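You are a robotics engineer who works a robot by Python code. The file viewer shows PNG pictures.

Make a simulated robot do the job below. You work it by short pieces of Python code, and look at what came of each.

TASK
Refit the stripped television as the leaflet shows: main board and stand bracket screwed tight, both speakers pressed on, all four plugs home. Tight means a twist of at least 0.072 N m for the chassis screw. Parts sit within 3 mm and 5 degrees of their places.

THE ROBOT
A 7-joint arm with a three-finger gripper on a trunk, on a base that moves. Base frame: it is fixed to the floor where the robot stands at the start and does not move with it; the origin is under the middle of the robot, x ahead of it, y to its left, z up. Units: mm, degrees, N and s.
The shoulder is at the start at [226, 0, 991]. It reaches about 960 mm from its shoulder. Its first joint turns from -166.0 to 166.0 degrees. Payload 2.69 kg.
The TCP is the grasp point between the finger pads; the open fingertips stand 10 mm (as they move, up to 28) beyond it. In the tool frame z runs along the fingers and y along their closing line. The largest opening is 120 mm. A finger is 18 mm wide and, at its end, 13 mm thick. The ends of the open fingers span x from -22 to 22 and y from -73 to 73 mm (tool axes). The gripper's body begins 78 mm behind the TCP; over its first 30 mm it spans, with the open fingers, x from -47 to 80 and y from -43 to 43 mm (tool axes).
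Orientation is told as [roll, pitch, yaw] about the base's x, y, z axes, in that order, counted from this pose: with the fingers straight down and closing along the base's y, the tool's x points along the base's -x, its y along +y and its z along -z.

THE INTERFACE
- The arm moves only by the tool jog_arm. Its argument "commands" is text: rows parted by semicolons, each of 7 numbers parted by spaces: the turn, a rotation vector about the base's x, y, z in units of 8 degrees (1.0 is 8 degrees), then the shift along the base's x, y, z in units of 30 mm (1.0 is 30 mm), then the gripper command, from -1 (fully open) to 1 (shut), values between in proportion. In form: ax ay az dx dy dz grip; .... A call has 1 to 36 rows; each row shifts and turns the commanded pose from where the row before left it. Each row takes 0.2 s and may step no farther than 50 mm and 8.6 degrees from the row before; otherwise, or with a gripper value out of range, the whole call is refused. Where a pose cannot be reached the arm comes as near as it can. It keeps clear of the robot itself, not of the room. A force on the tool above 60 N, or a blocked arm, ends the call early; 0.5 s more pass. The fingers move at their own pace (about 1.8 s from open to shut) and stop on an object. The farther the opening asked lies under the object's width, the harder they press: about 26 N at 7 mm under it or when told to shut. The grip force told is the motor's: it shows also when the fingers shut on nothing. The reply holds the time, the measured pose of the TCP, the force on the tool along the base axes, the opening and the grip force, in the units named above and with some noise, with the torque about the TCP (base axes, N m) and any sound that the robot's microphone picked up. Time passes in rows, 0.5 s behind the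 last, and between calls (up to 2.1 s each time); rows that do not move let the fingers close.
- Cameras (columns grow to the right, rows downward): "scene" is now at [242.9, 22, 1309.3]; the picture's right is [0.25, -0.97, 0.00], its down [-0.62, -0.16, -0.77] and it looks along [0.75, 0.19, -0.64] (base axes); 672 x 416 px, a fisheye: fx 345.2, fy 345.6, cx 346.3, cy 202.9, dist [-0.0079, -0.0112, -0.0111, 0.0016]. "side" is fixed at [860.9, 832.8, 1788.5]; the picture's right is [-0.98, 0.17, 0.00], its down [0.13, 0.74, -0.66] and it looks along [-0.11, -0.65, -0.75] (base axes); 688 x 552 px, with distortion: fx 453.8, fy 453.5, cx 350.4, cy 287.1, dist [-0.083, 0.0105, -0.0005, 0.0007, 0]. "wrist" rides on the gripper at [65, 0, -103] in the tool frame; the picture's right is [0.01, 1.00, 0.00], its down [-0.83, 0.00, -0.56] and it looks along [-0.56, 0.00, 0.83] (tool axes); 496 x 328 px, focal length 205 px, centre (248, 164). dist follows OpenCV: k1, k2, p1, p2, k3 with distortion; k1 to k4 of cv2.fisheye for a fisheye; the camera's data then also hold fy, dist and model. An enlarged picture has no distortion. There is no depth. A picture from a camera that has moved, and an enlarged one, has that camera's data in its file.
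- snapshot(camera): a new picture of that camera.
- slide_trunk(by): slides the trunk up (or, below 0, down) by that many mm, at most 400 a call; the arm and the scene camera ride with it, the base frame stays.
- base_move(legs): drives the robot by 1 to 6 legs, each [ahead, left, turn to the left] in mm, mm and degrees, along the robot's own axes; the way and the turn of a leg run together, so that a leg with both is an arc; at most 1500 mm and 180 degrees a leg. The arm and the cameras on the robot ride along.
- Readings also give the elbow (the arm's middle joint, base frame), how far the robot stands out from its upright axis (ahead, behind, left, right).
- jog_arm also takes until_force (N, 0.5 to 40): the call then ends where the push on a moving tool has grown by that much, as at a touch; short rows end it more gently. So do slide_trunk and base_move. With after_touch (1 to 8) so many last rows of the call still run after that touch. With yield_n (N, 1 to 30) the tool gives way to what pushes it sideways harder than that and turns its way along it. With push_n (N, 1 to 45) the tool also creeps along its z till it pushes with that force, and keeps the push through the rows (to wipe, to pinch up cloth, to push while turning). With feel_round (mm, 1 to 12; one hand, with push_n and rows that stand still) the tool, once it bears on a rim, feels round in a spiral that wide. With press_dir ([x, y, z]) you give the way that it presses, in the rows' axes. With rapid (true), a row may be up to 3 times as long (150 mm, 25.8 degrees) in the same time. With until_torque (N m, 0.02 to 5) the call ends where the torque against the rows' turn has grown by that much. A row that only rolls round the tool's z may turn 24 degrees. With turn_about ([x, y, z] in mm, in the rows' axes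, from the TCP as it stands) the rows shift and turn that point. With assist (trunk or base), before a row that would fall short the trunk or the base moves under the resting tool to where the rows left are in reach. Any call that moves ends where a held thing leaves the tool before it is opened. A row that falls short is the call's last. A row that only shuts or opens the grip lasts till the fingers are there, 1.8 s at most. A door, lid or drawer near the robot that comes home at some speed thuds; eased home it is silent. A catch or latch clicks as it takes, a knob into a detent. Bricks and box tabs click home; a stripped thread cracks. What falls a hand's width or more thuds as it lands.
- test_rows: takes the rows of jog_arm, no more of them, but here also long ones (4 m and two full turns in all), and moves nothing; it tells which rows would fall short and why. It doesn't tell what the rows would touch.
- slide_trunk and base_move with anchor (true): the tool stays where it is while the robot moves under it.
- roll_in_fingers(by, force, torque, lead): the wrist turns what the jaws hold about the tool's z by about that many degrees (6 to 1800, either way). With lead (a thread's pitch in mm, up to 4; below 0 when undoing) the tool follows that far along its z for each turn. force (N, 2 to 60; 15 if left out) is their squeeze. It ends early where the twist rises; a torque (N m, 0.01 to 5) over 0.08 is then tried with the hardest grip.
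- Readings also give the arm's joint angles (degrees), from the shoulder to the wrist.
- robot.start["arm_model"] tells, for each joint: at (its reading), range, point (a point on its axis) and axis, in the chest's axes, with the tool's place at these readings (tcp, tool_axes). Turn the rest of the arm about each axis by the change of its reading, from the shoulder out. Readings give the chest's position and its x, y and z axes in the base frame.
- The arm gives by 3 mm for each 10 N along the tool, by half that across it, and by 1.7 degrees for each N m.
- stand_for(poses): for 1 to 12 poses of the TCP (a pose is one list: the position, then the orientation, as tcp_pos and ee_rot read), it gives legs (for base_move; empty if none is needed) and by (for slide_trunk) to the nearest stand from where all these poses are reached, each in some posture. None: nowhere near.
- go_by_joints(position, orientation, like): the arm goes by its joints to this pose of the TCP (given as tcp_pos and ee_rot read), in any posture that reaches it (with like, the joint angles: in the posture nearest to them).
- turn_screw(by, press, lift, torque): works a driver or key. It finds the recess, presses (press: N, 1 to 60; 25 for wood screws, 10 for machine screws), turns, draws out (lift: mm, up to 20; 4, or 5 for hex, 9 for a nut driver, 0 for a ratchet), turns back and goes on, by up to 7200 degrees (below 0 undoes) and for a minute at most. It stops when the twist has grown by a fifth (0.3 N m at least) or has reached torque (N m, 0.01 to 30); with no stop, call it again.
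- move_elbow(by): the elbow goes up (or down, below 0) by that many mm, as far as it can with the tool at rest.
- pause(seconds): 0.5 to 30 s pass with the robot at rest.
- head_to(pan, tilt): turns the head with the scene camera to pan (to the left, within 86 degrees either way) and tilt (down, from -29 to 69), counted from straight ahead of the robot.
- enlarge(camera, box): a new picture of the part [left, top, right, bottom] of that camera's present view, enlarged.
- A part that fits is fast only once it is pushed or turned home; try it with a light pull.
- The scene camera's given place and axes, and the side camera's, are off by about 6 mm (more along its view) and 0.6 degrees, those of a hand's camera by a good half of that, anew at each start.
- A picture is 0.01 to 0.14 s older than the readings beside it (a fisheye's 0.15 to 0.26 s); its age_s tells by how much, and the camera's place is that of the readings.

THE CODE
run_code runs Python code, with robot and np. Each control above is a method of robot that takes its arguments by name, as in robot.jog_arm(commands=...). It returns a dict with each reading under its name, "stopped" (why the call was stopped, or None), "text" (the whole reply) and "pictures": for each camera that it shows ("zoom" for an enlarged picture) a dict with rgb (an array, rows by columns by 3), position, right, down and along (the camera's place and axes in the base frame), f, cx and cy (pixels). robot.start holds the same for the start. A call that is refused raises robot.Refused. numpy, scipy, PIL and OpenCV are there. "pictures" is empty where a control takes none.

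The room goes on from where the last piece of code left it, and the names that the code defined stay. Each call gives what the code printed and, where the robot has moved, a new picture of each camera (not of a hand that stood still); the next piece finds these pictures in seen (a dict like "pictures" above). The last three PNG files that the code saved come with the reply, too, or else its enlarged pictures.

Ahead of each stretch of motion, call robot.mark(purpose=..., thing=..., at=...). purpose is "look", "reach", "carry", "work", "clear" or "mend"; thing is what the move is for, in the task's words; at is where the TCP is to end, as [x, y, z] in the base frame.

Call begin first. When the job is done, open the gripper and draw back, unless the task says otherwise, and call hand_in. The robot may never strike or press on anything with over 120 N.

Request:
begin()

```text
The code runs in /workdir/runs/start0.
time: 0.0
tcp_pos: [330.2, 372.5, 1042.1]
ee_rot: [0.0, -0.1, 0.1]
wrist_force: [-0.1, 0.0, -0.5]
ft_torque: [0.0, 0.0, -0.03]
gripper_width: 120.0
grasp_force: 0.0
joint angles: [-13.5, 112.4, -60.3, 107.9, -57.9, 108.5, -47.2]
elbow: [534.5, 105.7, 1145.5]
trunk travel left (down, up): [-568.0, 45.0]
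robot x, y, heading: [1.2, -0.6, 0.1]
stands out: [610.0, 306.0, 454.0, 306.0]
chest position: [125.9, -0.3, 990.7]
chest axes: [[1.0, 0.0, 0.0], [0.0, 1.0, 0.0], [0.0, 0.0, 1.0]]
head pan, tilt: [14.2, 39.7]
at 0 s; pictures: scene, wrist, side
```

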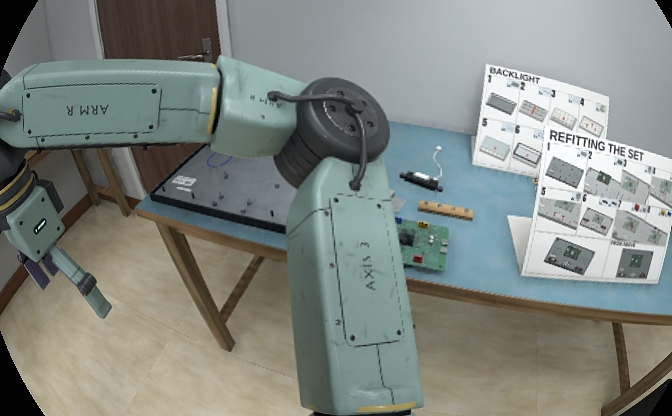

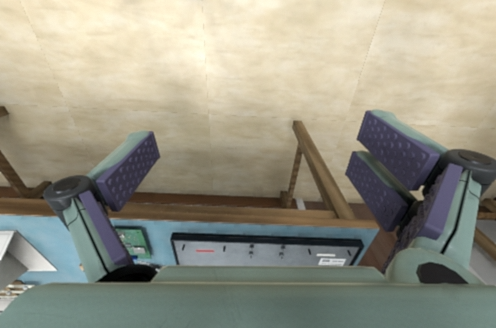

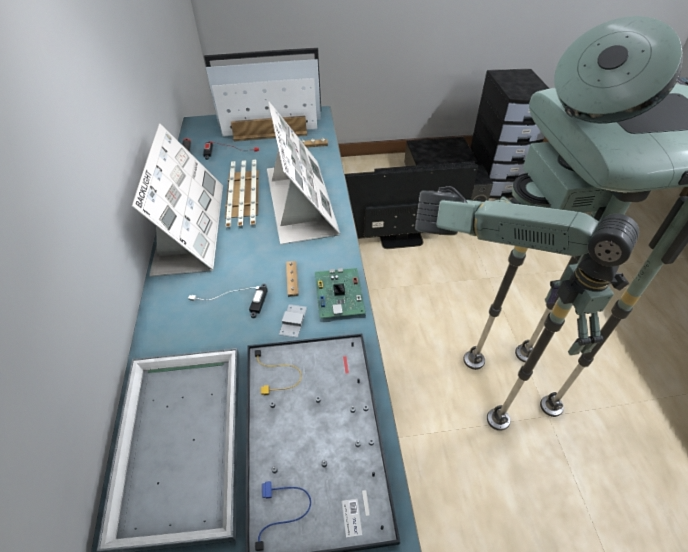

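```python
import json
print({k:(v if k not in('pictures',) else None) for k,v in robot.start.items()})
r=robot.enlarge(camera="scene", box=[520,120,672,290])
z=r['pictures']['zoom']; print({k:v for k,v in z.items() if k!='rgb'}, z['rgb'].shape)
```

```text
{'stopped': None, 'text': 'time: 0.0\ntcp_pos: [330.2, 372.5, 1042.1]\nee_rot: [0.0, -0.1, 0.1]\nwrist_force: [-0.1, 0.0, -0.5]\nft_torque: [0.0, 0.0, -0.03]\ngripper_width: 120.0\ngrasp_force: 0.0\njoint angles: [-13.5, 112.4, -60.3, 107.9, -57.9, 108.5, -47.2]\nelbow: [534.5, 105.7, 1145.5]\ntrunk travel left (down, up): [-568.0, 45.0]\nrobot x, y, heading: [1.2, -0.6, 0.1]\nstands out: [610.0, 306.0, 454.0, 306.0]\nchest position: [125.9, -0.3, 990.7]\nchest axes: [[1.0, 0.0, 0.0], [0.0, 1.0, 0.0], [0.0, 0.0, 1.0]]\nhead pan, tilt: [14.2, 39.7]', 'time': 0.0, 'tcp_pos': [330.2, 372.5, 1042.1], 'ee_rot': [0.0, -0.1, 0.1], 'wrist_force': [-0.1, 0.0, -0.5], 'ft_torque': [0.0, 0.0, -0.03], 'gripper_width': 120.0, 'grasp_force': 0.0, 'joint angles': [-13.5, 112.4, -60.3, 107.9, -57.9, 108.5, -47.2], 'elbow': [534.5, 105.7, 1145.5], 'trunk travel left (down, up)': [-568.0, 45.0], 'robot x, y, heading': [1.2, -0.6, 0.1], 'stands out': [610.0, 306.0, 454.0, 306.0], 'chest position': [125.9, -0.3, 990.7], 'chest axes': [[1.0, 0.0, 0.0], [0.0, 1.0, 0.0], [0.0, 0.0, 1.0]], 'head pan, tilt': [14.2, 39.7], 'pictures': None, 'arm_model': {'at': [-13.5, 112.43, -60.3, 107.93, -57.88, 108.53, -47.2], 'range': [[-164.0, 164.0], [-66.0, 124.0], [-147.0, 147.0], [2.0, 147.0], [-164.0, 164.0], [-115.0, 115.0], [-172.0, 172.0]], 'point': [[100.0, 0.0, 100.0], [100.0, 0.0, 0.0], [197.1, 23.3, 41.2], [409.9, 105.9, 153.5], [361.7, 201.9, 208.0], [203.9, 372.1, 285.8], [203.8, 372.2, 215.8]], 'axis': [[0.0, 0.0, -1.0], [0.2334, -0.9724, 0.0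], [0.8988, 0.2158, 0.3816], [-0.2067, -0.5591, 0.8029], [-0.6445, 0.6952, 0.3182], [-0.7333, -0.6799, 0.0], [-0.0003, 0.0003, -1.0]], 'slides': [False, False, False, False, False, False, False], 'tcp': [203.8, 372.2, 50.4], 'tool_axes': [[-1.0, -0.0005, 0.0003], [-0.0005, 1.0, 0.0003], [-0.0003, 0.0003, -1.0]]}}
{'position': array([ 242.9,   22. , 1309.3]), 'right': array([ 0.2457, -0.9694,  0.    ]), 'down': array([-0.6194, -0.157 , -0.7692]), 'along': array([ 0.7456,  0.189 , -0.639 ]), 'f': 690.9, 'cx': -381.6, 'cy': 328.4, 'age_s': 0.194} (672, 672, 3)
at 0 s; pictures: 002_zoom.png
```

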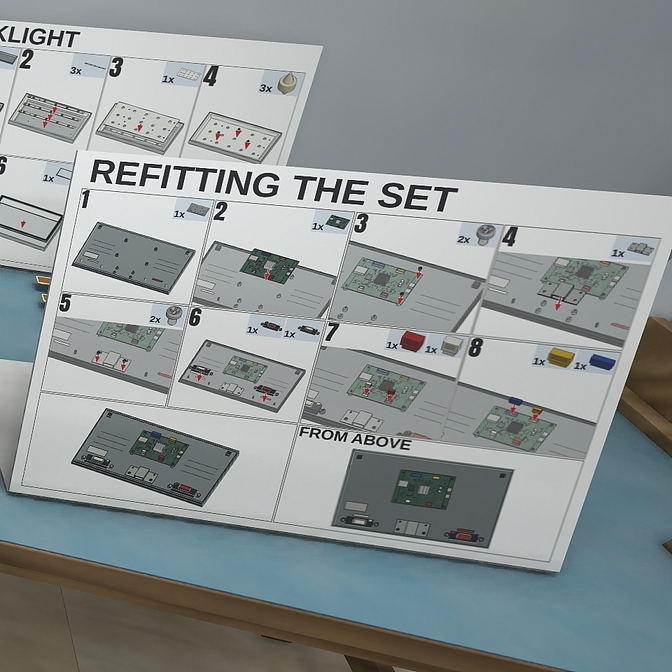

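```python
from PIL import Image
import cv2
def zoom(cam, box, name=None):
    r=robot.enlarge(camera=cam, box=[int(b) for b in box])
    z=r['pictures']['zoom']
    if name: Image.fromarray(z['rgb']).save(name)
    return z
z1=zoom('scene',[540,148,615,205],'a1.png')
z2=zoom('scene',[612,155,672,215],'a2.png')
z3=zoom('scene',[534,185,612,240],'a3.png')
```

```text
at 0 s; pictures: a1.png, a2.png, a3.png
```

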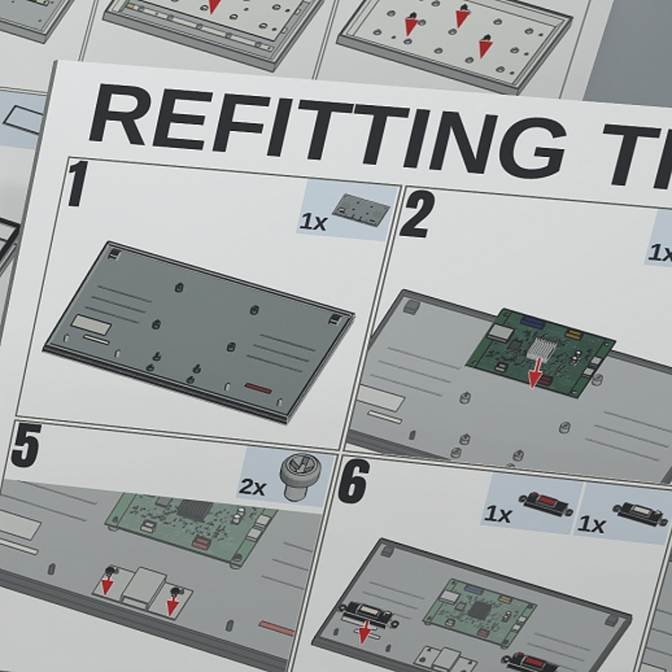

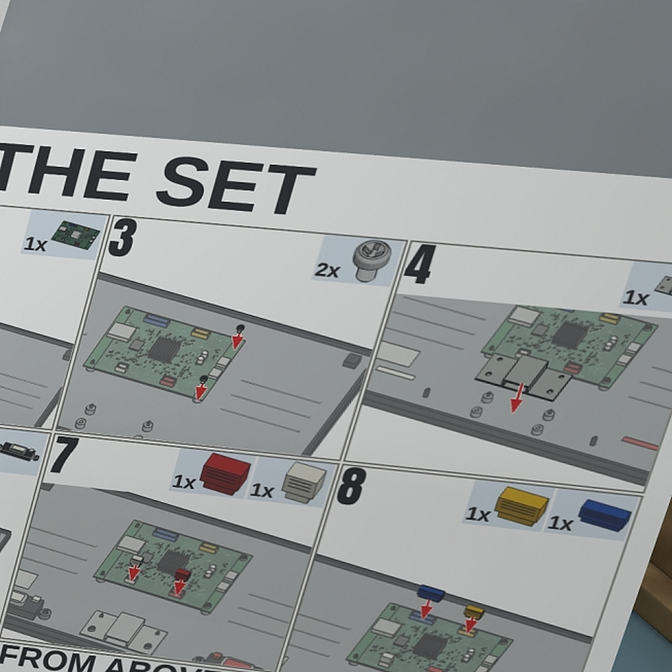

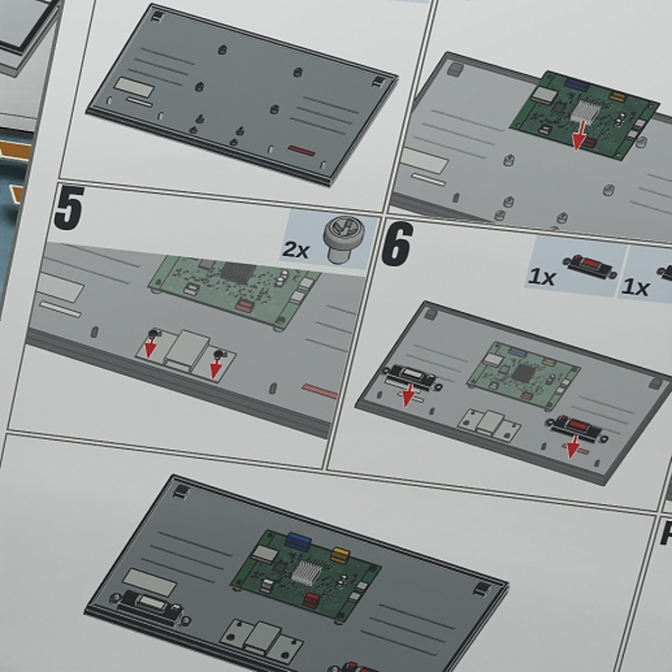

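```python
z1=zoom('scene',[610,195,672,250],'a1.png')
z2=zoom('scene',[610,238,662,285],'a2.png')
z3=zoom('scene',[540,230,600,280],'a3.png')
```

```text
at 0 s; pictures: a1.png, a2.png, a3.png
```

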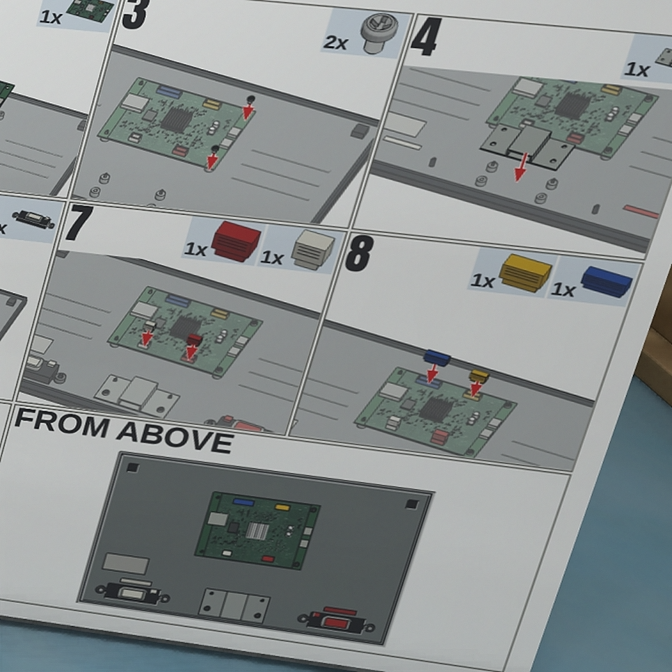

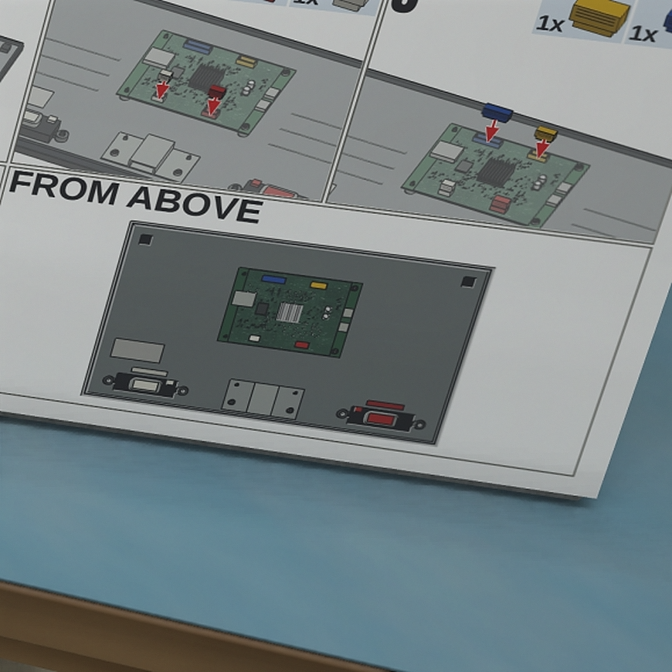

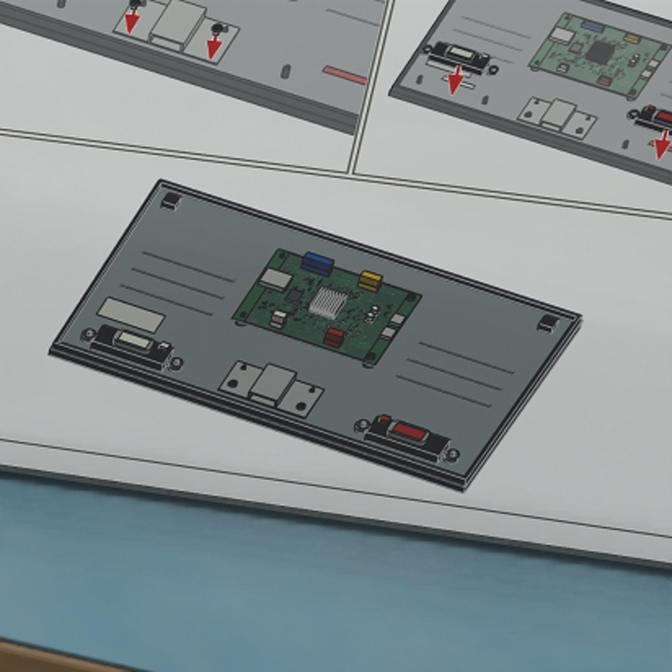

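```python
z1=zoom('side',[270,250,380,345],'a1.png')
z2=zoom('side',[235,325,410,552],'a2.png')
z3=zoom('side',[170,100,350,240],'a3.png')
```

```text
at 0 s; pictures: a1.png, a2.png, a3.png
```

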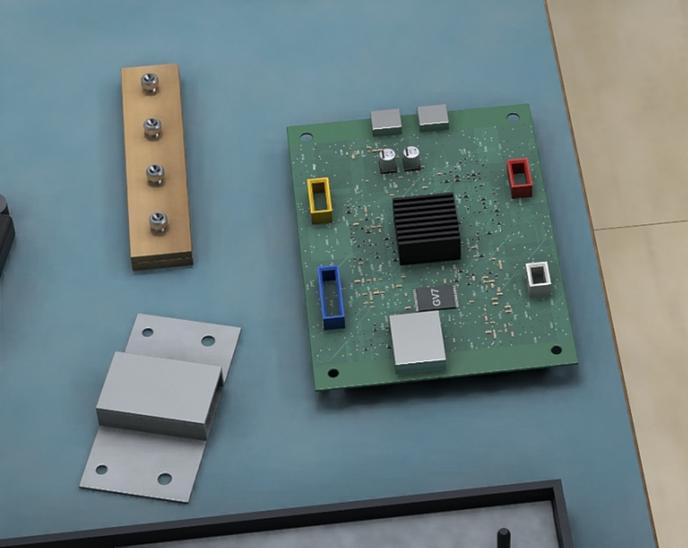

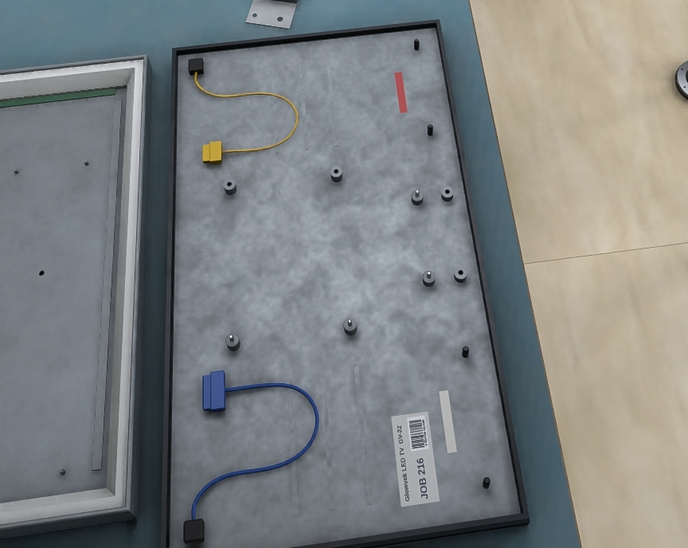

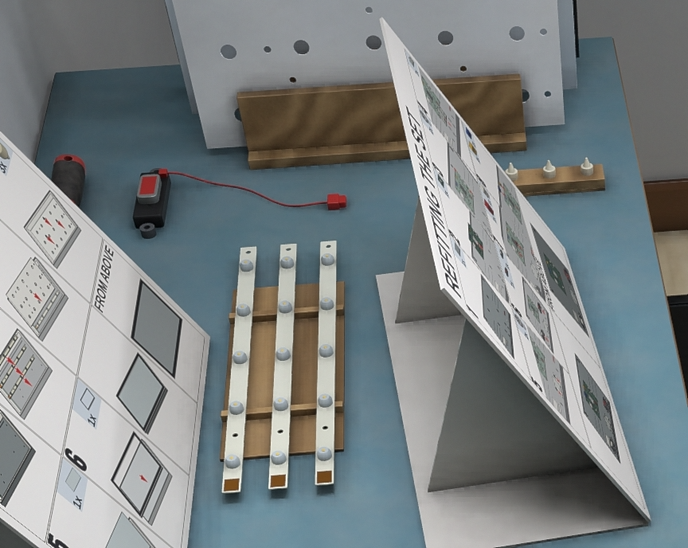

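```python
zs_red=zoom('side',[172,125,270,170],'a1.png')
zs_white=zoom('side',[180,270,290,330],'a2.png')
zc_parts=zoom('scene',[385,135,490,280],'a3.png')
for z in (zs_red,zs_white,zc_parts): print({k:v for k,v in z.items() if k!='rgb'}, z['rgb'].shape)
print({k:v for k,v in robot.start['pictures']['side'].items() if k!='rgb'})
print({k:v for k,v in robot.start['pictures']['scene'].items() if k!='rgb'})
print({k:v for k,v in robot.start['pictures']['wrist'].items() if k!='rgb'})
```

```text
{'position': array([ 860.9,  832.8, 1788.5]), 'right': array([-0.985 ,  0.1725,  0.    ]), 'down': array([ 0.1298,  0.7414, -0.6584]), 'along': array([-0.1136, -0.6485, -0.7527]), 'f': 3068.1, 'cx': 1236.5, 'cy': 1234.6, 'age_s': 0.031} (548, 688, 3)
{'position': array([ 860.9,  832.8, 1788.5]), 'right': array([-0.985 ,  0.1725,  0.    ]), 'down': array([ 0.1298,  0.7414, -0.6584]), 'along': array([-0.1136, -0.6485, -0.7527]), 'f': 2782.3, 'cx': 1058.9, 'cy': 193.5, 'age_s': 0.031} (548, 688, 3)
{'position': array([ 242.9,   22. , 1309.3]), 'right': array([ 0.2457, -0.9694,  0.    ]), 'down': array([-0.6194, -0.157 , -0.7692]), 'along': array([ 0.7456,  0.189 , -0.639 ]), 'f': 1479.0, 'cx': -81.4, 'cy': 313.7, 'age_s': 0.194} (672, 672, 3)
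{'position': array([ 860.9,  832.8, 1788.5]), 'right': array([-0.985 ,  0.1725,  0.    ]), 'down': array([ 0.1298,  0.7414, -0.6584]), 'along': array([-0.1136, -0.6485, -0.7527]), 'f': 453.8, 'cx': 350.4, 'cy': 287.1, 'fy': 453.5, 'dist': array([-0.083 ,  0.0105, -0.0005,  0.0007,  0.    ]), 'model': 'radial', 'age_s': 0.031}
{'position': array([ 242.9,   22. , 1309.3]), 'right': array([ 0.2457, -0.9694,  0.    ]), 'down': array([-0.6194, -0.157 , -0.7692]), 'along': array([ 0.7456,  0.189 , -0.639 ]), 'f': 345.2, 'cx': 346.3, 'cy': 202.9, 'fy': 345.6, 'dist': array([-0.0079, -0.0112, -0.0111,  0.0016]), 'model': 'fisheye', 'age_s': 0.194}
{'position': array([ 266. ,  372.4, 1144.1]), 'right': array([-5.3e-03,  1.0e+00, -4.0e-04]), 'down': array([0.831 , 0.0047, 0.5561]), 'along': array([ 0.5561,  0.0026, -0.831 ]), 'f': 204.6, 'cx': 248.0, 'cy': 164.0, 'age_s': 0.042}
at 0 s; pictures: a1.png, a2.png, a3.png
```

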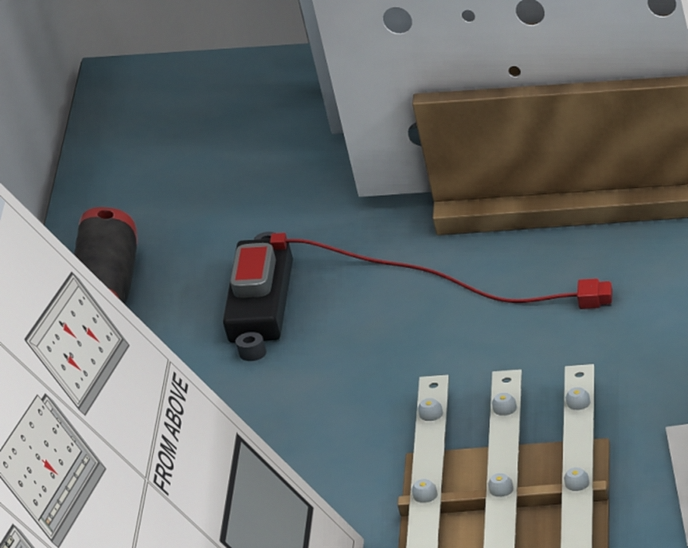

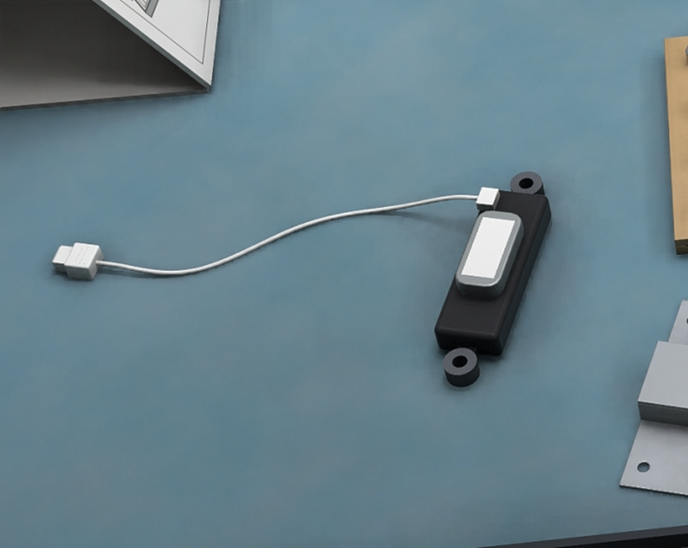

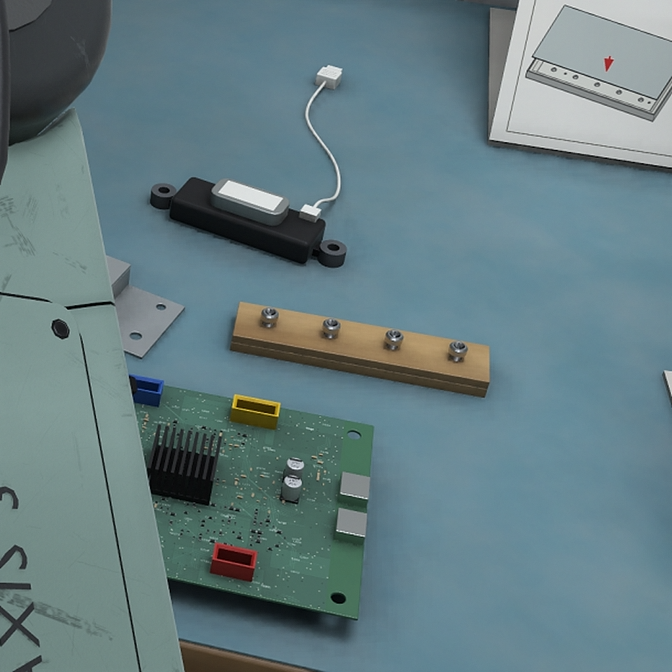

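```python
np.set_printoptions(precision=1, suppress=True, linewidth=160)
def ray(p,u,v):
    f=p['f']; fy=p.get('fy',f) or f
    if p.get('dist') is not None and p.get('model'):
        K=np.array([[f,0,p['cx']],[0,fy,p['cy']],[0,0,1.]])
        pt=np.array([[[u,v]]],float)
        if p['model']=='fisheye': x,y=cv2.fisheye.undistortPoints(pt,K,np.array(p['dist'],float))[0,0]
        else: x,y=cv2.undistortPoints(pt,K,np.array(p['dist'],float))[0,0]
    else:
        x=(u-p['cx'])/f; y=(v-p['cy'])/fy
    d=x*np.array(p['right'])+y*np.array(p['down'])+np.array(p['along'])
    return np.array(p['position'],float), d/np.linalg.norm(d)
def onz(p,u,v,z):
    o,d=ray(p,u,v); return o+d*(z-o[2])/d[2]
def tri(*obs):
    A=np.zeros((3,3));b=np.zeros(3);R=[]
    for p,u,v in obs:
        o,d=ray(p,u,v); M=np.eye(3)-np.outer(d,d); A+=M;b+=M@o;R.append((o,M))
    x=np.linalg.solve(A,b)
    return x,[round(float(np.linalg.norm(M@(x-o))),2) for o,M in R]
def proj(p,X):
    d=np.array(X,float)-np.array(p['position']); c=np.array([d@p['right'],d@p['down'],d@p['along']])
    f=p['f']; fy=p.get('fy',f) or f
    if p.get('dist') is not None and p.get('model'):
        K=np.array([[f,0,p['cx']],[0,fy,p['cy']],[0,0,1.]])
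        if p['model']=='fisheye': return cv2.fisheye.projectPoints(c.reshape(1,1,3),np.zeros(3),np.zeros(3),K,np.array(p['dist'],float))[0][0,0]
        return cv2.projectPoints(c.reshape(1,1,3),np.zeros(3),np.zeros(3),K,np.array(p['dist'],float))[0][0,0]
    return np.array([f*c[0]/c[2]+p['cx'],fy*c[1]/c[2]+p['cy']])
zs_board=zoom('side',[270,250,380,345])
zs_tv=zoom('side',[235,325,410,552])
for n,a,b in [('s4',(150,81),(457,349)),('s3',(152,127),(394,337)),('s2',(155,173),(331,326)),('s1',(158,220),(269,314)),('hFR',(306,137),(354,434)),('hNR',(512,118),(338,598)),('cFR',(287,127),(374,426)),('cNR',(528,104),(358,617))]:
    print(n,tri((zs_board,*a),(zc_parts,*b)))
print(tri((zs_white,527,183),(zc_parts,333,247)),tri((zs_white,460,361),(zc_parts,163,189)),tri((zs_white,85,256),(zc_parts,328,73)))
zc_tv=zoom('scene',[140,130,300,240],'a1.png')
```

```text
s4 (array([ 868.7, -111.6,  817.3]), [9.86, 9.86])
s3 (array([870.5, -80. , 816.8]), [9.46, 9.46])
s2 (array([871.5, -48.2, 816.9]), [9.61, 9.61])
s1 (array([872.6, -16.1, 817.7]), [9.69, 9.69])
hFR (array([794. , -62. , 814.9]), [9.26, 9.26])
hNR (array([688.5, -57.5, 815.3]), [8.76, 8.76])
cFR (array([802.7, -71.3, 814.2]), [9.16, 9.16])
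cNR (array([679. , -65.6, 816.1]), [8.31, 8.31])
(array([953.1, -48. , 809.1]), [10.09, 10.09]) (array([986.9,  52.3, 809.1]), [10.24, 10.24]) (array([1154.1,  -38.5,  807. ]), [11.08, 11.08])
at 0 s; pictures: a1.png
```

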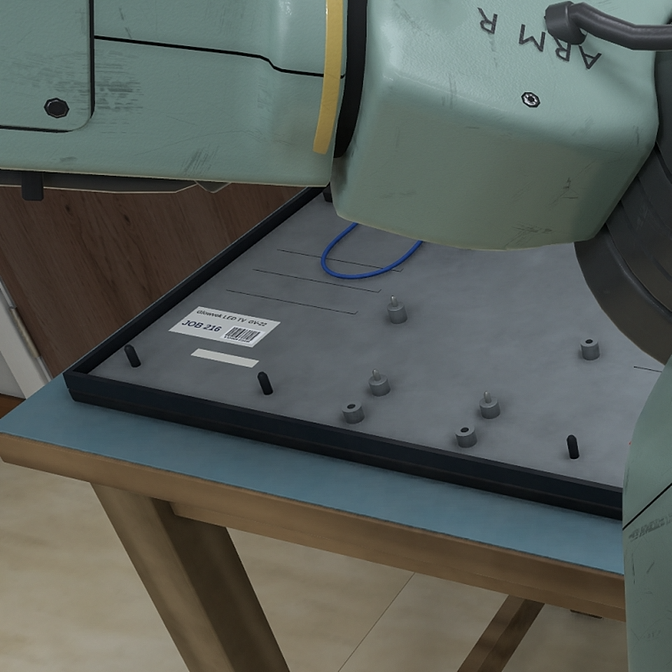

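```python
for n,a,b in [('pegW1',(486,479),(129,346)),('pegW2',(465,348),(263,373)),('pegR1',(430,127),(571,436)),('pinNL',(350,320),(393,297)),('pinbL',(429,272),(377,370)),('pinbR',(417,191),(488,393)),('bossbL',(460,272),(351,406)),('bossbR',(447,191),(465,430)),('bossNR',(336,171),(590,342))]:
    print(n,tri((zs_tv,*a),(zc_tv,*b)))
S0=robot.start['pictures']['side']; C0=robot.start['pictures']['scene']
for n,uv in [('tab far right',(184,117)),('tab near right',(330,106)),('tab near',(418,540)),('tab far',(95,535)),('leaf1 near a',(339,235)),('leaf1 far a',(278,243)),('leaf1 far b',(267,169)),('leaf2 near a',(213,271)),('leaf2 far a',(150,275)),('rack l',(233,140)),('rack r',(307,135))]:
    print(n,onz(S0,*uv,795))
for n,uv,z in [('red spk',(252,262),820),('ring',(251,340),808),('ring2',(266,236),808),('plug',(592,290),803),('driver end',(106,215),815),('driver mid',(105,280),815)]:
    print(n,onz(zs_red,*uv,z))
print('leaf1 top near', tri((S0,281,133),(C0,549,130)), 'leaf2 top near',tri((S0,132,206),(C0,487,65)), 'leaf2 top far', tri((S0,160,124),(C0,609,97)))
Image.fromarray(S0['rgb']).resize((1376,1104),Image.LANCZOS).save('a1.png')
Image.fromarray(C0['rgb']).resize((1344,832),Image.LANCZOS).save('a2.png')
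```

```text
pegW1 (array([756.7, 633.8, 830.2]), [7.76, 7.76])
pegW2 (array([752.5, 528.5, 830.9]), [7.72, 7.72])
pegR1 (array([743.2, 307.6, 832.2]), [7.89, 7.89])
pinNL (array([849.6, 488.8, 834.2]), [8.63, 8.63])
pinbL (array([771.7, 456.4, 833. ]), [7.81, 7.81])
pinbR (array([768.5, 375.3, 833. ]), [8.23, 8.23])
bossbL (array([742.1, 458.7, 826. ]), [8.25, 8.25])
bossbR (array([738.5, 377. , 826.4]), [8.29, 8.29])
bossNR (array([843.9, 338.1, 826.9]), [8.8, 8.8])
tab far right [ 1271.3 -1150.1   795. ]
tab near right [  613.5 -1120.8   795. ]
tab near [694.1 660.2 795. ]
tab far [1341.   549.9  795. ]
leaf1 near a [ 708.6 -250.4  795. ]
leaf1 far a [ 906.2 -247.2  795. ]
leaf1 far b [ 920.8 -666.8  795. ]
leaf2 near a [1109.6 -158.7  795. ]
leaf2 far a [1301.  -175.8  795. ]
rack l [1050.6 -905.1  795. ]
rack r [ 744.  -885.8  795. ]
red spk [1148.1 -838.8  820. ]
ring [1149.3 -776.1  808. ]
ring2 [1144.5 -887.   808. ]
plug [ 956.5 -803.1  803. ]
driver end [1236.9 -914.8  815. ]
driver mid [1232.8 -842.5  815. ]
leaf1 top near (array([ 844.3, -247.9, 1109.8]), [59.11, 59.11]) leaf2 top near (array([1255.6, -150.3, 1059.2]), [11.35, 11.35]) leaf2 top far (array([1231.1, -563.5, 1062.6]), [10.36, 10.36])
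at 0 s; pictures: a1.png, a2.png
```

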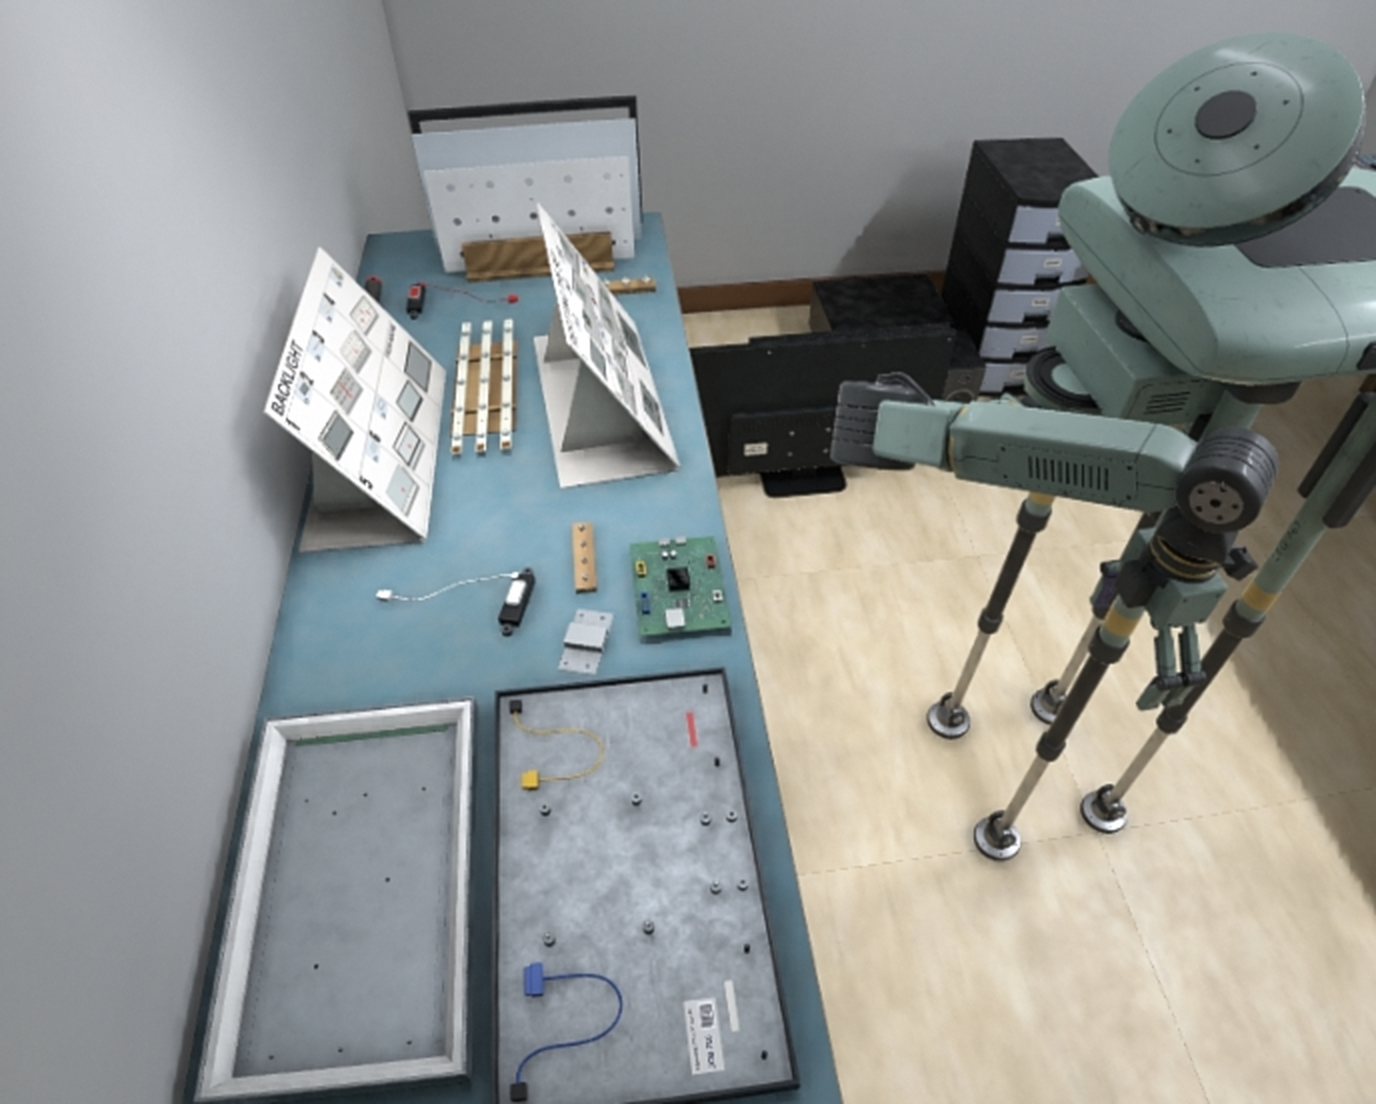

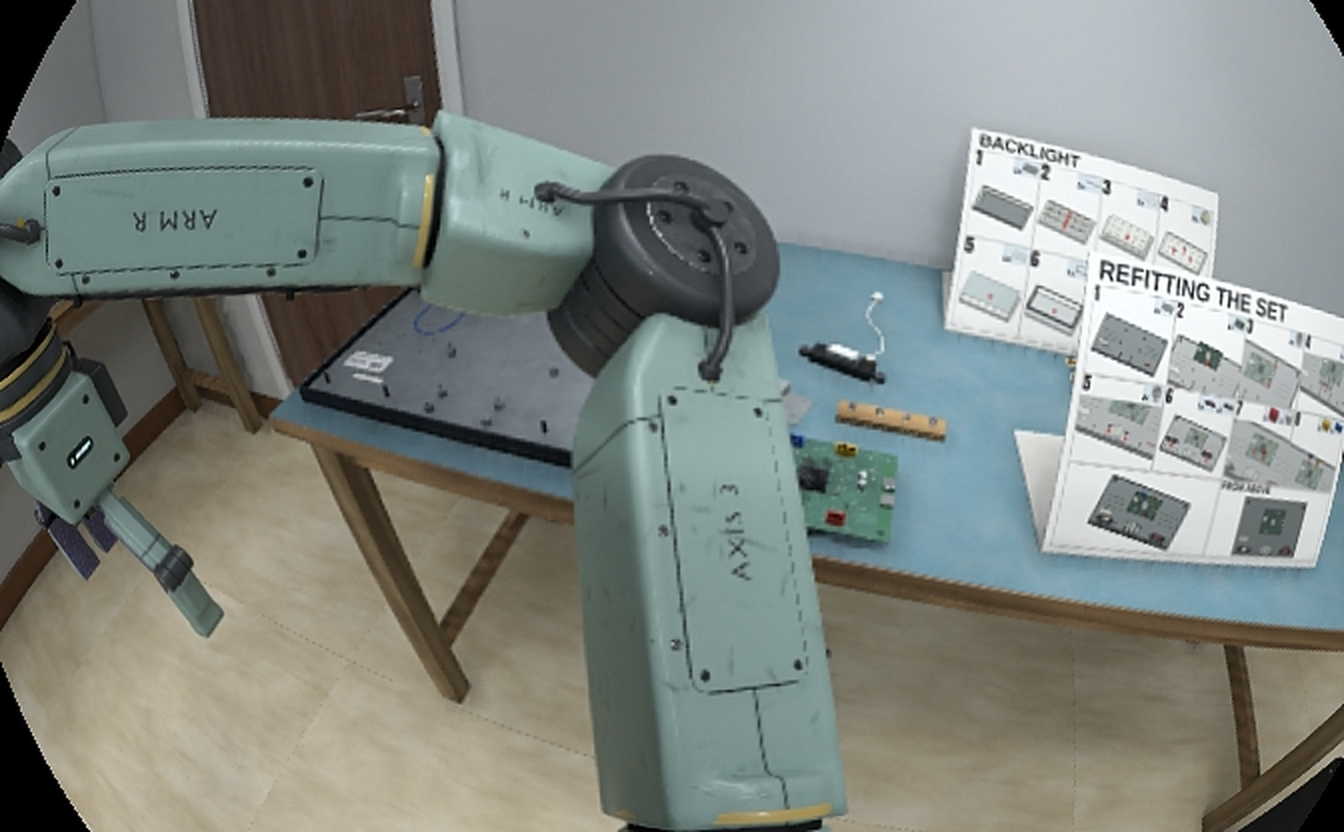

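```python
np.set_printoptions(precision=4, suppress=True, linewidth=160)
for i in range(4):
    r=robot.snapshot(camera='wrist'); p=r['pictures']['wrist']
    print([k for k in r.keys()] if i==0 else '', r.get('tcp_pos'), p['position'],p['right'],p['along'])
print(r['text'])
np.set_printoptions(precision=1, suppress=True, linewidth=160)
for n,uv in [('floorTV stand',(382,248)),('floorTV stand2',(423,245)),('foot FR',(474,362)),('foot FL',(499,421)),('foot BL',(552,407)),('foot BR',(526,353)),('drawer',(490,200)),('wall',(345,156))]:
    print(n,onz(S0,*uv,0))
zw=zoom('wrist',[320,90,496,260],'a1.png')
z=zoom('side',[245,372,305,420],'a2.png')
z=zoom('side',[245,460,305,510],'a3.png')
```

```text
['stopped', 'text', 'taken', 'pictures'] None [ 266.   372.4 1144.1] [-0.0053  1.     -0.0004] [ 0.5561  0.0026 -0.831 ]
 None [ 266.   372.4 1144.1] [-0.0053  1.     -0.0004] [ 0.5561  0.0026 -0.831 ]
 None [ 266.   372.4 1144.1] [-0.0053  1.     -0.0004] [ 0.5561  0.0026 -0.831 ]
 None [ 266.   372.4 1144.1] [-0.0053  1.     -0.0004] [ 0.5561  0.0026 -0.831 ]
taken
floorTV stand [ 363.7 -967.4    0. ]
floorTV stand2 [ 127.2 -951.5    0. ]
foot FR [ 109.3 -157.8    0. ]
foot FL [103.8 139.2   0. ]
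foot BL [-149.3  122.5    0. ]
foot BR [-151.1 -159.6    0. ]
drawer [ -412.2 -1281.2     0. ]
wall [  416.2 -1928.5     0. ]
at 0 s; pictures: a1.png, a2.png, a3.png
```

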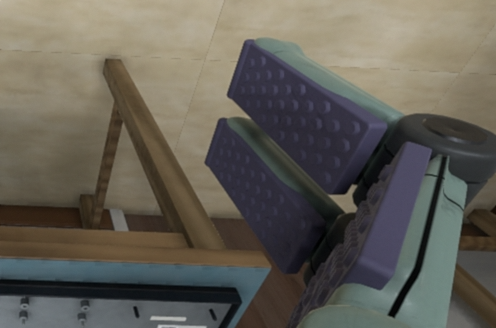

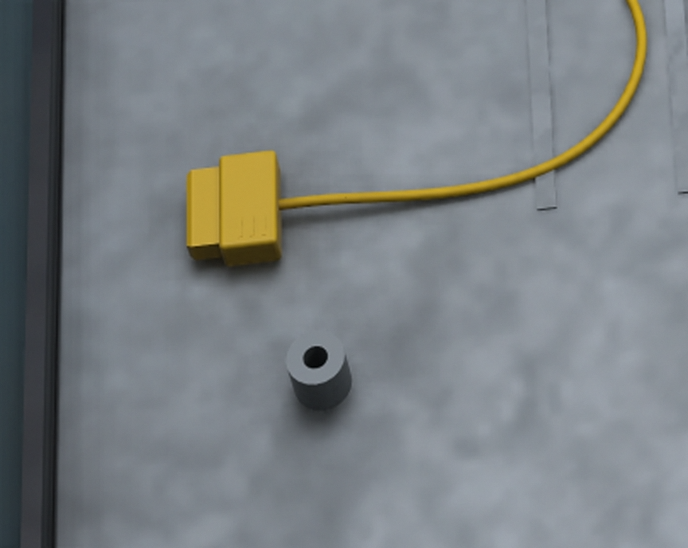

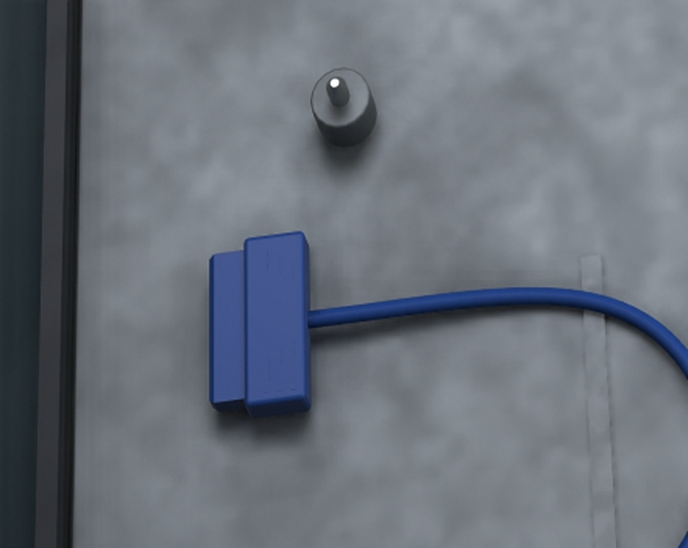

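```python
zwL=zoom('wrist',[85,120,185,215],'a1.png')
zwR=zoom('wrist',[335,100,450,235],'a2.png')
zc_scr0=zoom('scene',[415,185,475,235],'a3.png')
for z in (zwL,zwR,zc_scr0): print({k:v for k,v in z.items() if k in('f','cx','cy')}, z['rgb'].shape)
```

```text
{'f': 706.4, 'cx': 638.1, 'cy': 151.9} (328, 496, 3)
{'f': 497.1, 'cx': -103.1, 'cy': 155.5} (328, 496, 3)
{'f': 2506.8, 'cx': -409.5, 'cy': 281.5} (672, 672, 3)
at 0 s; pictures: a1.png, a2.png, a3.png
```

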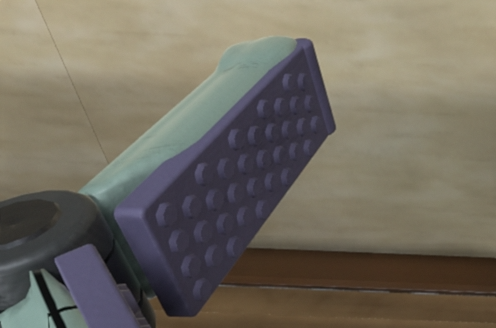

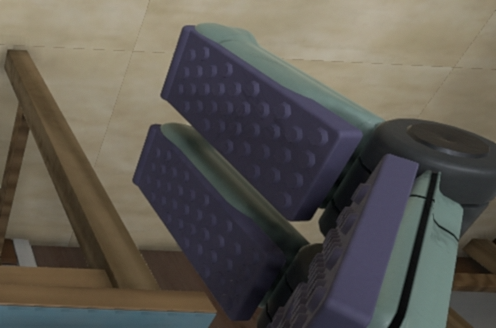

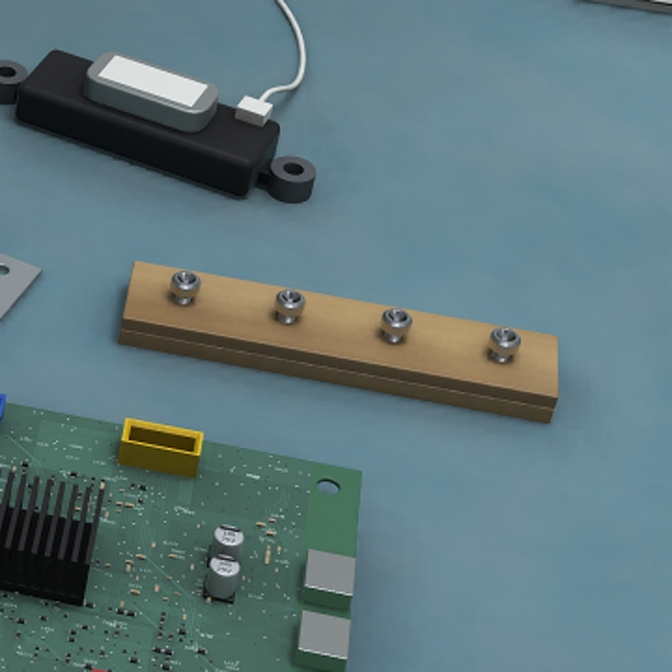

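```python
from scipy.spatial.transform import Rotation as Rot
R0=np.diag([-1.,1,-1])
def Rtool(rpy): return Rot.from_euler('xyz',rpy,degrees=True).as_matrix()@R0
def rpy_of(R): return Rot.from_matrix(R@R0.T).as_euler('xyz',degrees=True)
W0=robot.start['pictures']['wrist']
Rt=Rtool(robot.start['ee_rot'])
Rc=np.c_[W0['right'],W0['down'],W0['along']]
np.set_printoptions(precision=4)
print(Rt.T@Rc, Rt.T@(W0['position']-np.array(robot.start['tcp_pos'])))
np.set_printoptions(precision=2)
Rct=Rt.T@Rc
def toolcam(z,t=(65,0,-103),R=None):
    R=Rct if R is None else R
    return dict(position=np.array(t,float),right=R[:,0],down=R[:,1],along=R[:,2],f=z['f'],cx=z['cx'],cy=z['cy'])
def ony(p,u,v,y):
    o,d=ray(p,u,v); return o+d*(y-o[1])/d[1]
for uv in [(309,41),(335,131),(140,215),(197,315)]: print('L',ony(toolcam(zwL),*uv,-60))
for uv in [(184,27),(161,96),(151,126),(133,181),(338,133),(289,219),(232,321)]: print('R',ony(toolcam(zwR),*uv,60))
print(robot.stand_for(poses=[[740,15,830,0,0,0],[900,410,850,0,0,0],[870,-112,815,0,0,0],[970,0,815,0,0,70],[755,580,840,0,0,-90],[945,440,845,0,35,0]]))
```

```text
[[ 0.0036 -0.832  -0.5547]
 [ 1.      0.0032  0.0016]
 [ 0.0004 -0.5546  0.832 ]] [  64.022     0.0121 -102.1119]
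L [ 10.04 -60.    15.62]
L [ -9.6  -60.    16.03]
L [ 11.12 -60.   -36.26]
L [ -7.24 -60.   -35.13]
R [29.98 60.   -1.79]
R [13.94 60.   -1.76]
R [ 6.07 60.   -1.74]
R [-9.96 60.   -1.85]
R [ 30.31  60.   -45.12]
R [ 15.07  60.   -45.23]
R [ -8.51  60.   -45.59]
{'stopped': None, 'text': 'legs: [[300.0, 300.0, 0.0]]\nby: 0.0', 'legs': [[300.0, 300.0, 0.0]], 'by': 0.0, 'pictures': {}}
at 0 s; pictures: scene, wrist, side
```

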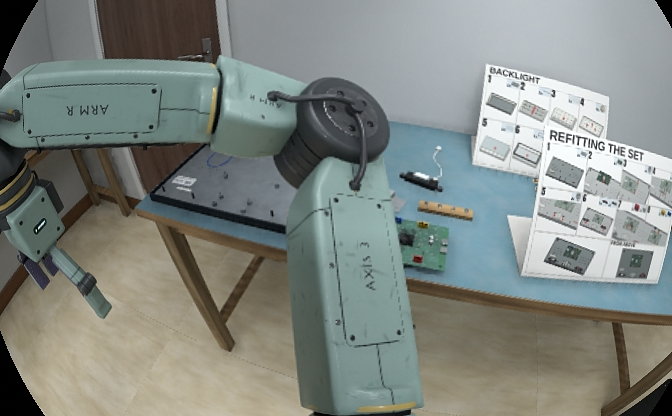

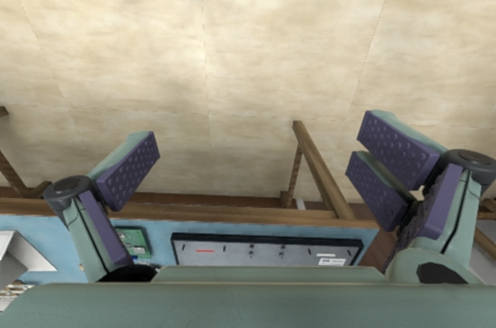

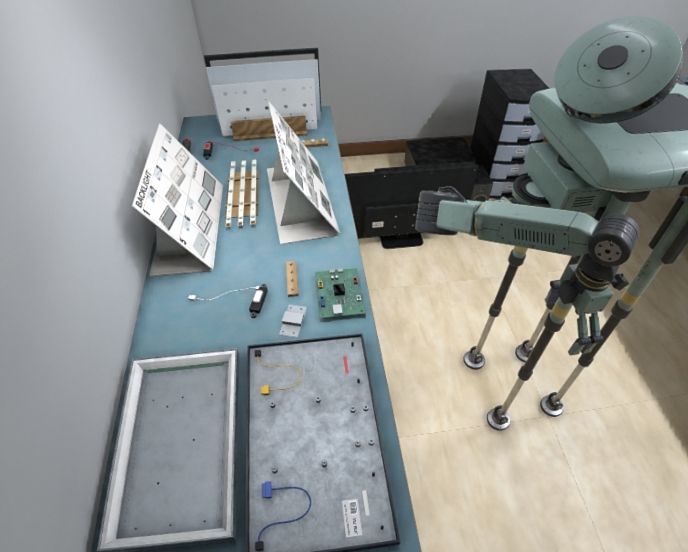

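```python
robot.mark(purpose="reach", thing="main board", at=[560,602,1042])
r=robot.base_move(legs=[[230,230,0]]); print(r['text'])
r=robot.head_to(pan=0,tilt=52); print(r['text'])
```

```text
time: 2.5
tcp_pos: [559.3, 600.8, 1042.1]
ee_rot: [0.0, -0.1, 0.1]
wrist_force: [-0.6, -0.1, -0.3]
ft_torque: [0.03, 0.0, 0.01]
gripper_width: 120.0
grasp_force: 0.1
joint angles: [-13.5, 112.4, -60.3, 107.9, -57.9, 108.5, -47.2]
elbow: [764.5, 332.8, 1143.6]
trunk travel left (down, up): [-568.0, 45.0]
robot x, y, heading: [227.7, 233.2, -0.0]
stands out: [610.0, 306.0, 454.0, 306.0]
chest position: [355.2, 229.7, 991.1]
chest axes: [[1.0, -0.0002, 0.0002], [0.0002, 1.0, 0.0002], [-0.0002, -0.0002, 1.0]]
head pan, tilt: [14.2, 39.7]
time: 3.7
tcp_pos: [559.4, 602.2, 1041.4]
ee_rot: [0.0, -0.1, 0.1]
wrist_force: [0.1, 0.5, -0.3]
ft_torque: [-0.03, 0.0, 0.02]
gripper_width: 120.0
grasp_force: 0.0
joint angles: [-13.5, 112.4, -60.3, 107.9, -57.9, 108.5, -47.2]
elbow: [765.0, 335.1, 1144.5]
trunk travel left (down, up): [-568.0, 45.0]
robot x, y, heading: [228.0, 233.5, -0.0]
stands out: [610.0, 306.0, 454.0, 306.0]
chest position: [355.7, 230.2, 991.1]
chest axes: [[1.0, -0.0001, 0.0], [0.0001, 1.0, 0.0], [0.0, 0.0, 1.0]]
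head pan, tilt: [0.0, 52.1]
at 4 s; pictures: scene, wrist, side
```

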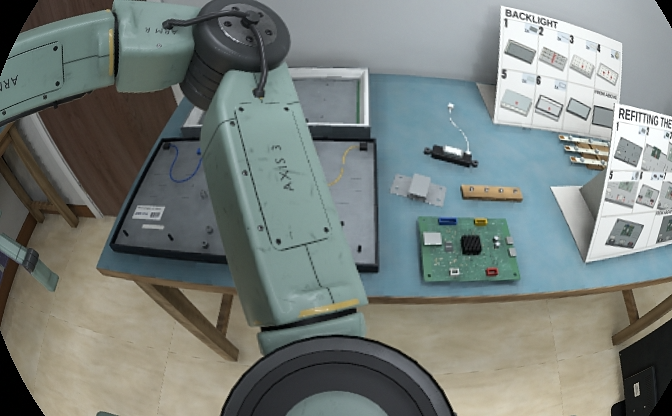

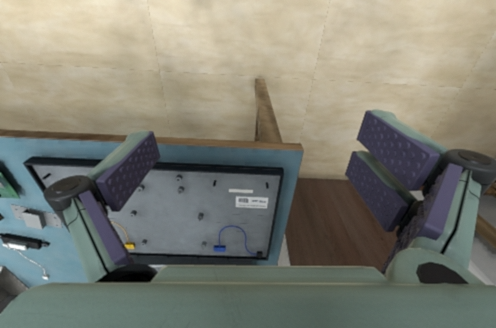

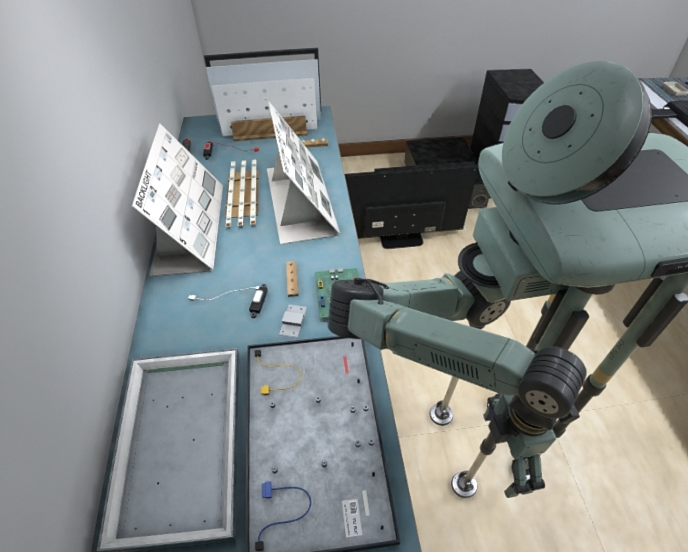

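```python
st1=r
c1a=zoom('scene',[412,200,525,290],'a1.png')
c1b=zoom('scene',[385,135,485,212],'a2.png')
c1c=zoom('scene',[450,160,535,220])
c1d=zoom('scene',[115,185,230,265],'a3.png')
w1a=zoom('wrist',[130,165,225,228]); w1b=zoom('wrist',[115,205,225,260]); w1c=zoom('wrist',[200,165,290,225]); w1d=zoom('wrist',[0,190,85,255])
for z in (c1a,c1b,c1c,c1d,w1a,w1b): print(z['f'],z['position'])
```

```text
1705.3 [ 464.7  229.7 1291.1]
2103.6 [ 464.7  229.7 1291.1]
2202.2 [ 464.7  229.7 1291.1]
1457.5 [ 464.7  229.7 1291.1]
1065.2 [ 495.   601.3 1144.9]
922.6 [ 495.   601.3 1144.9]
at 4 s; pictures: a1.png, a2.png, a3.png
```

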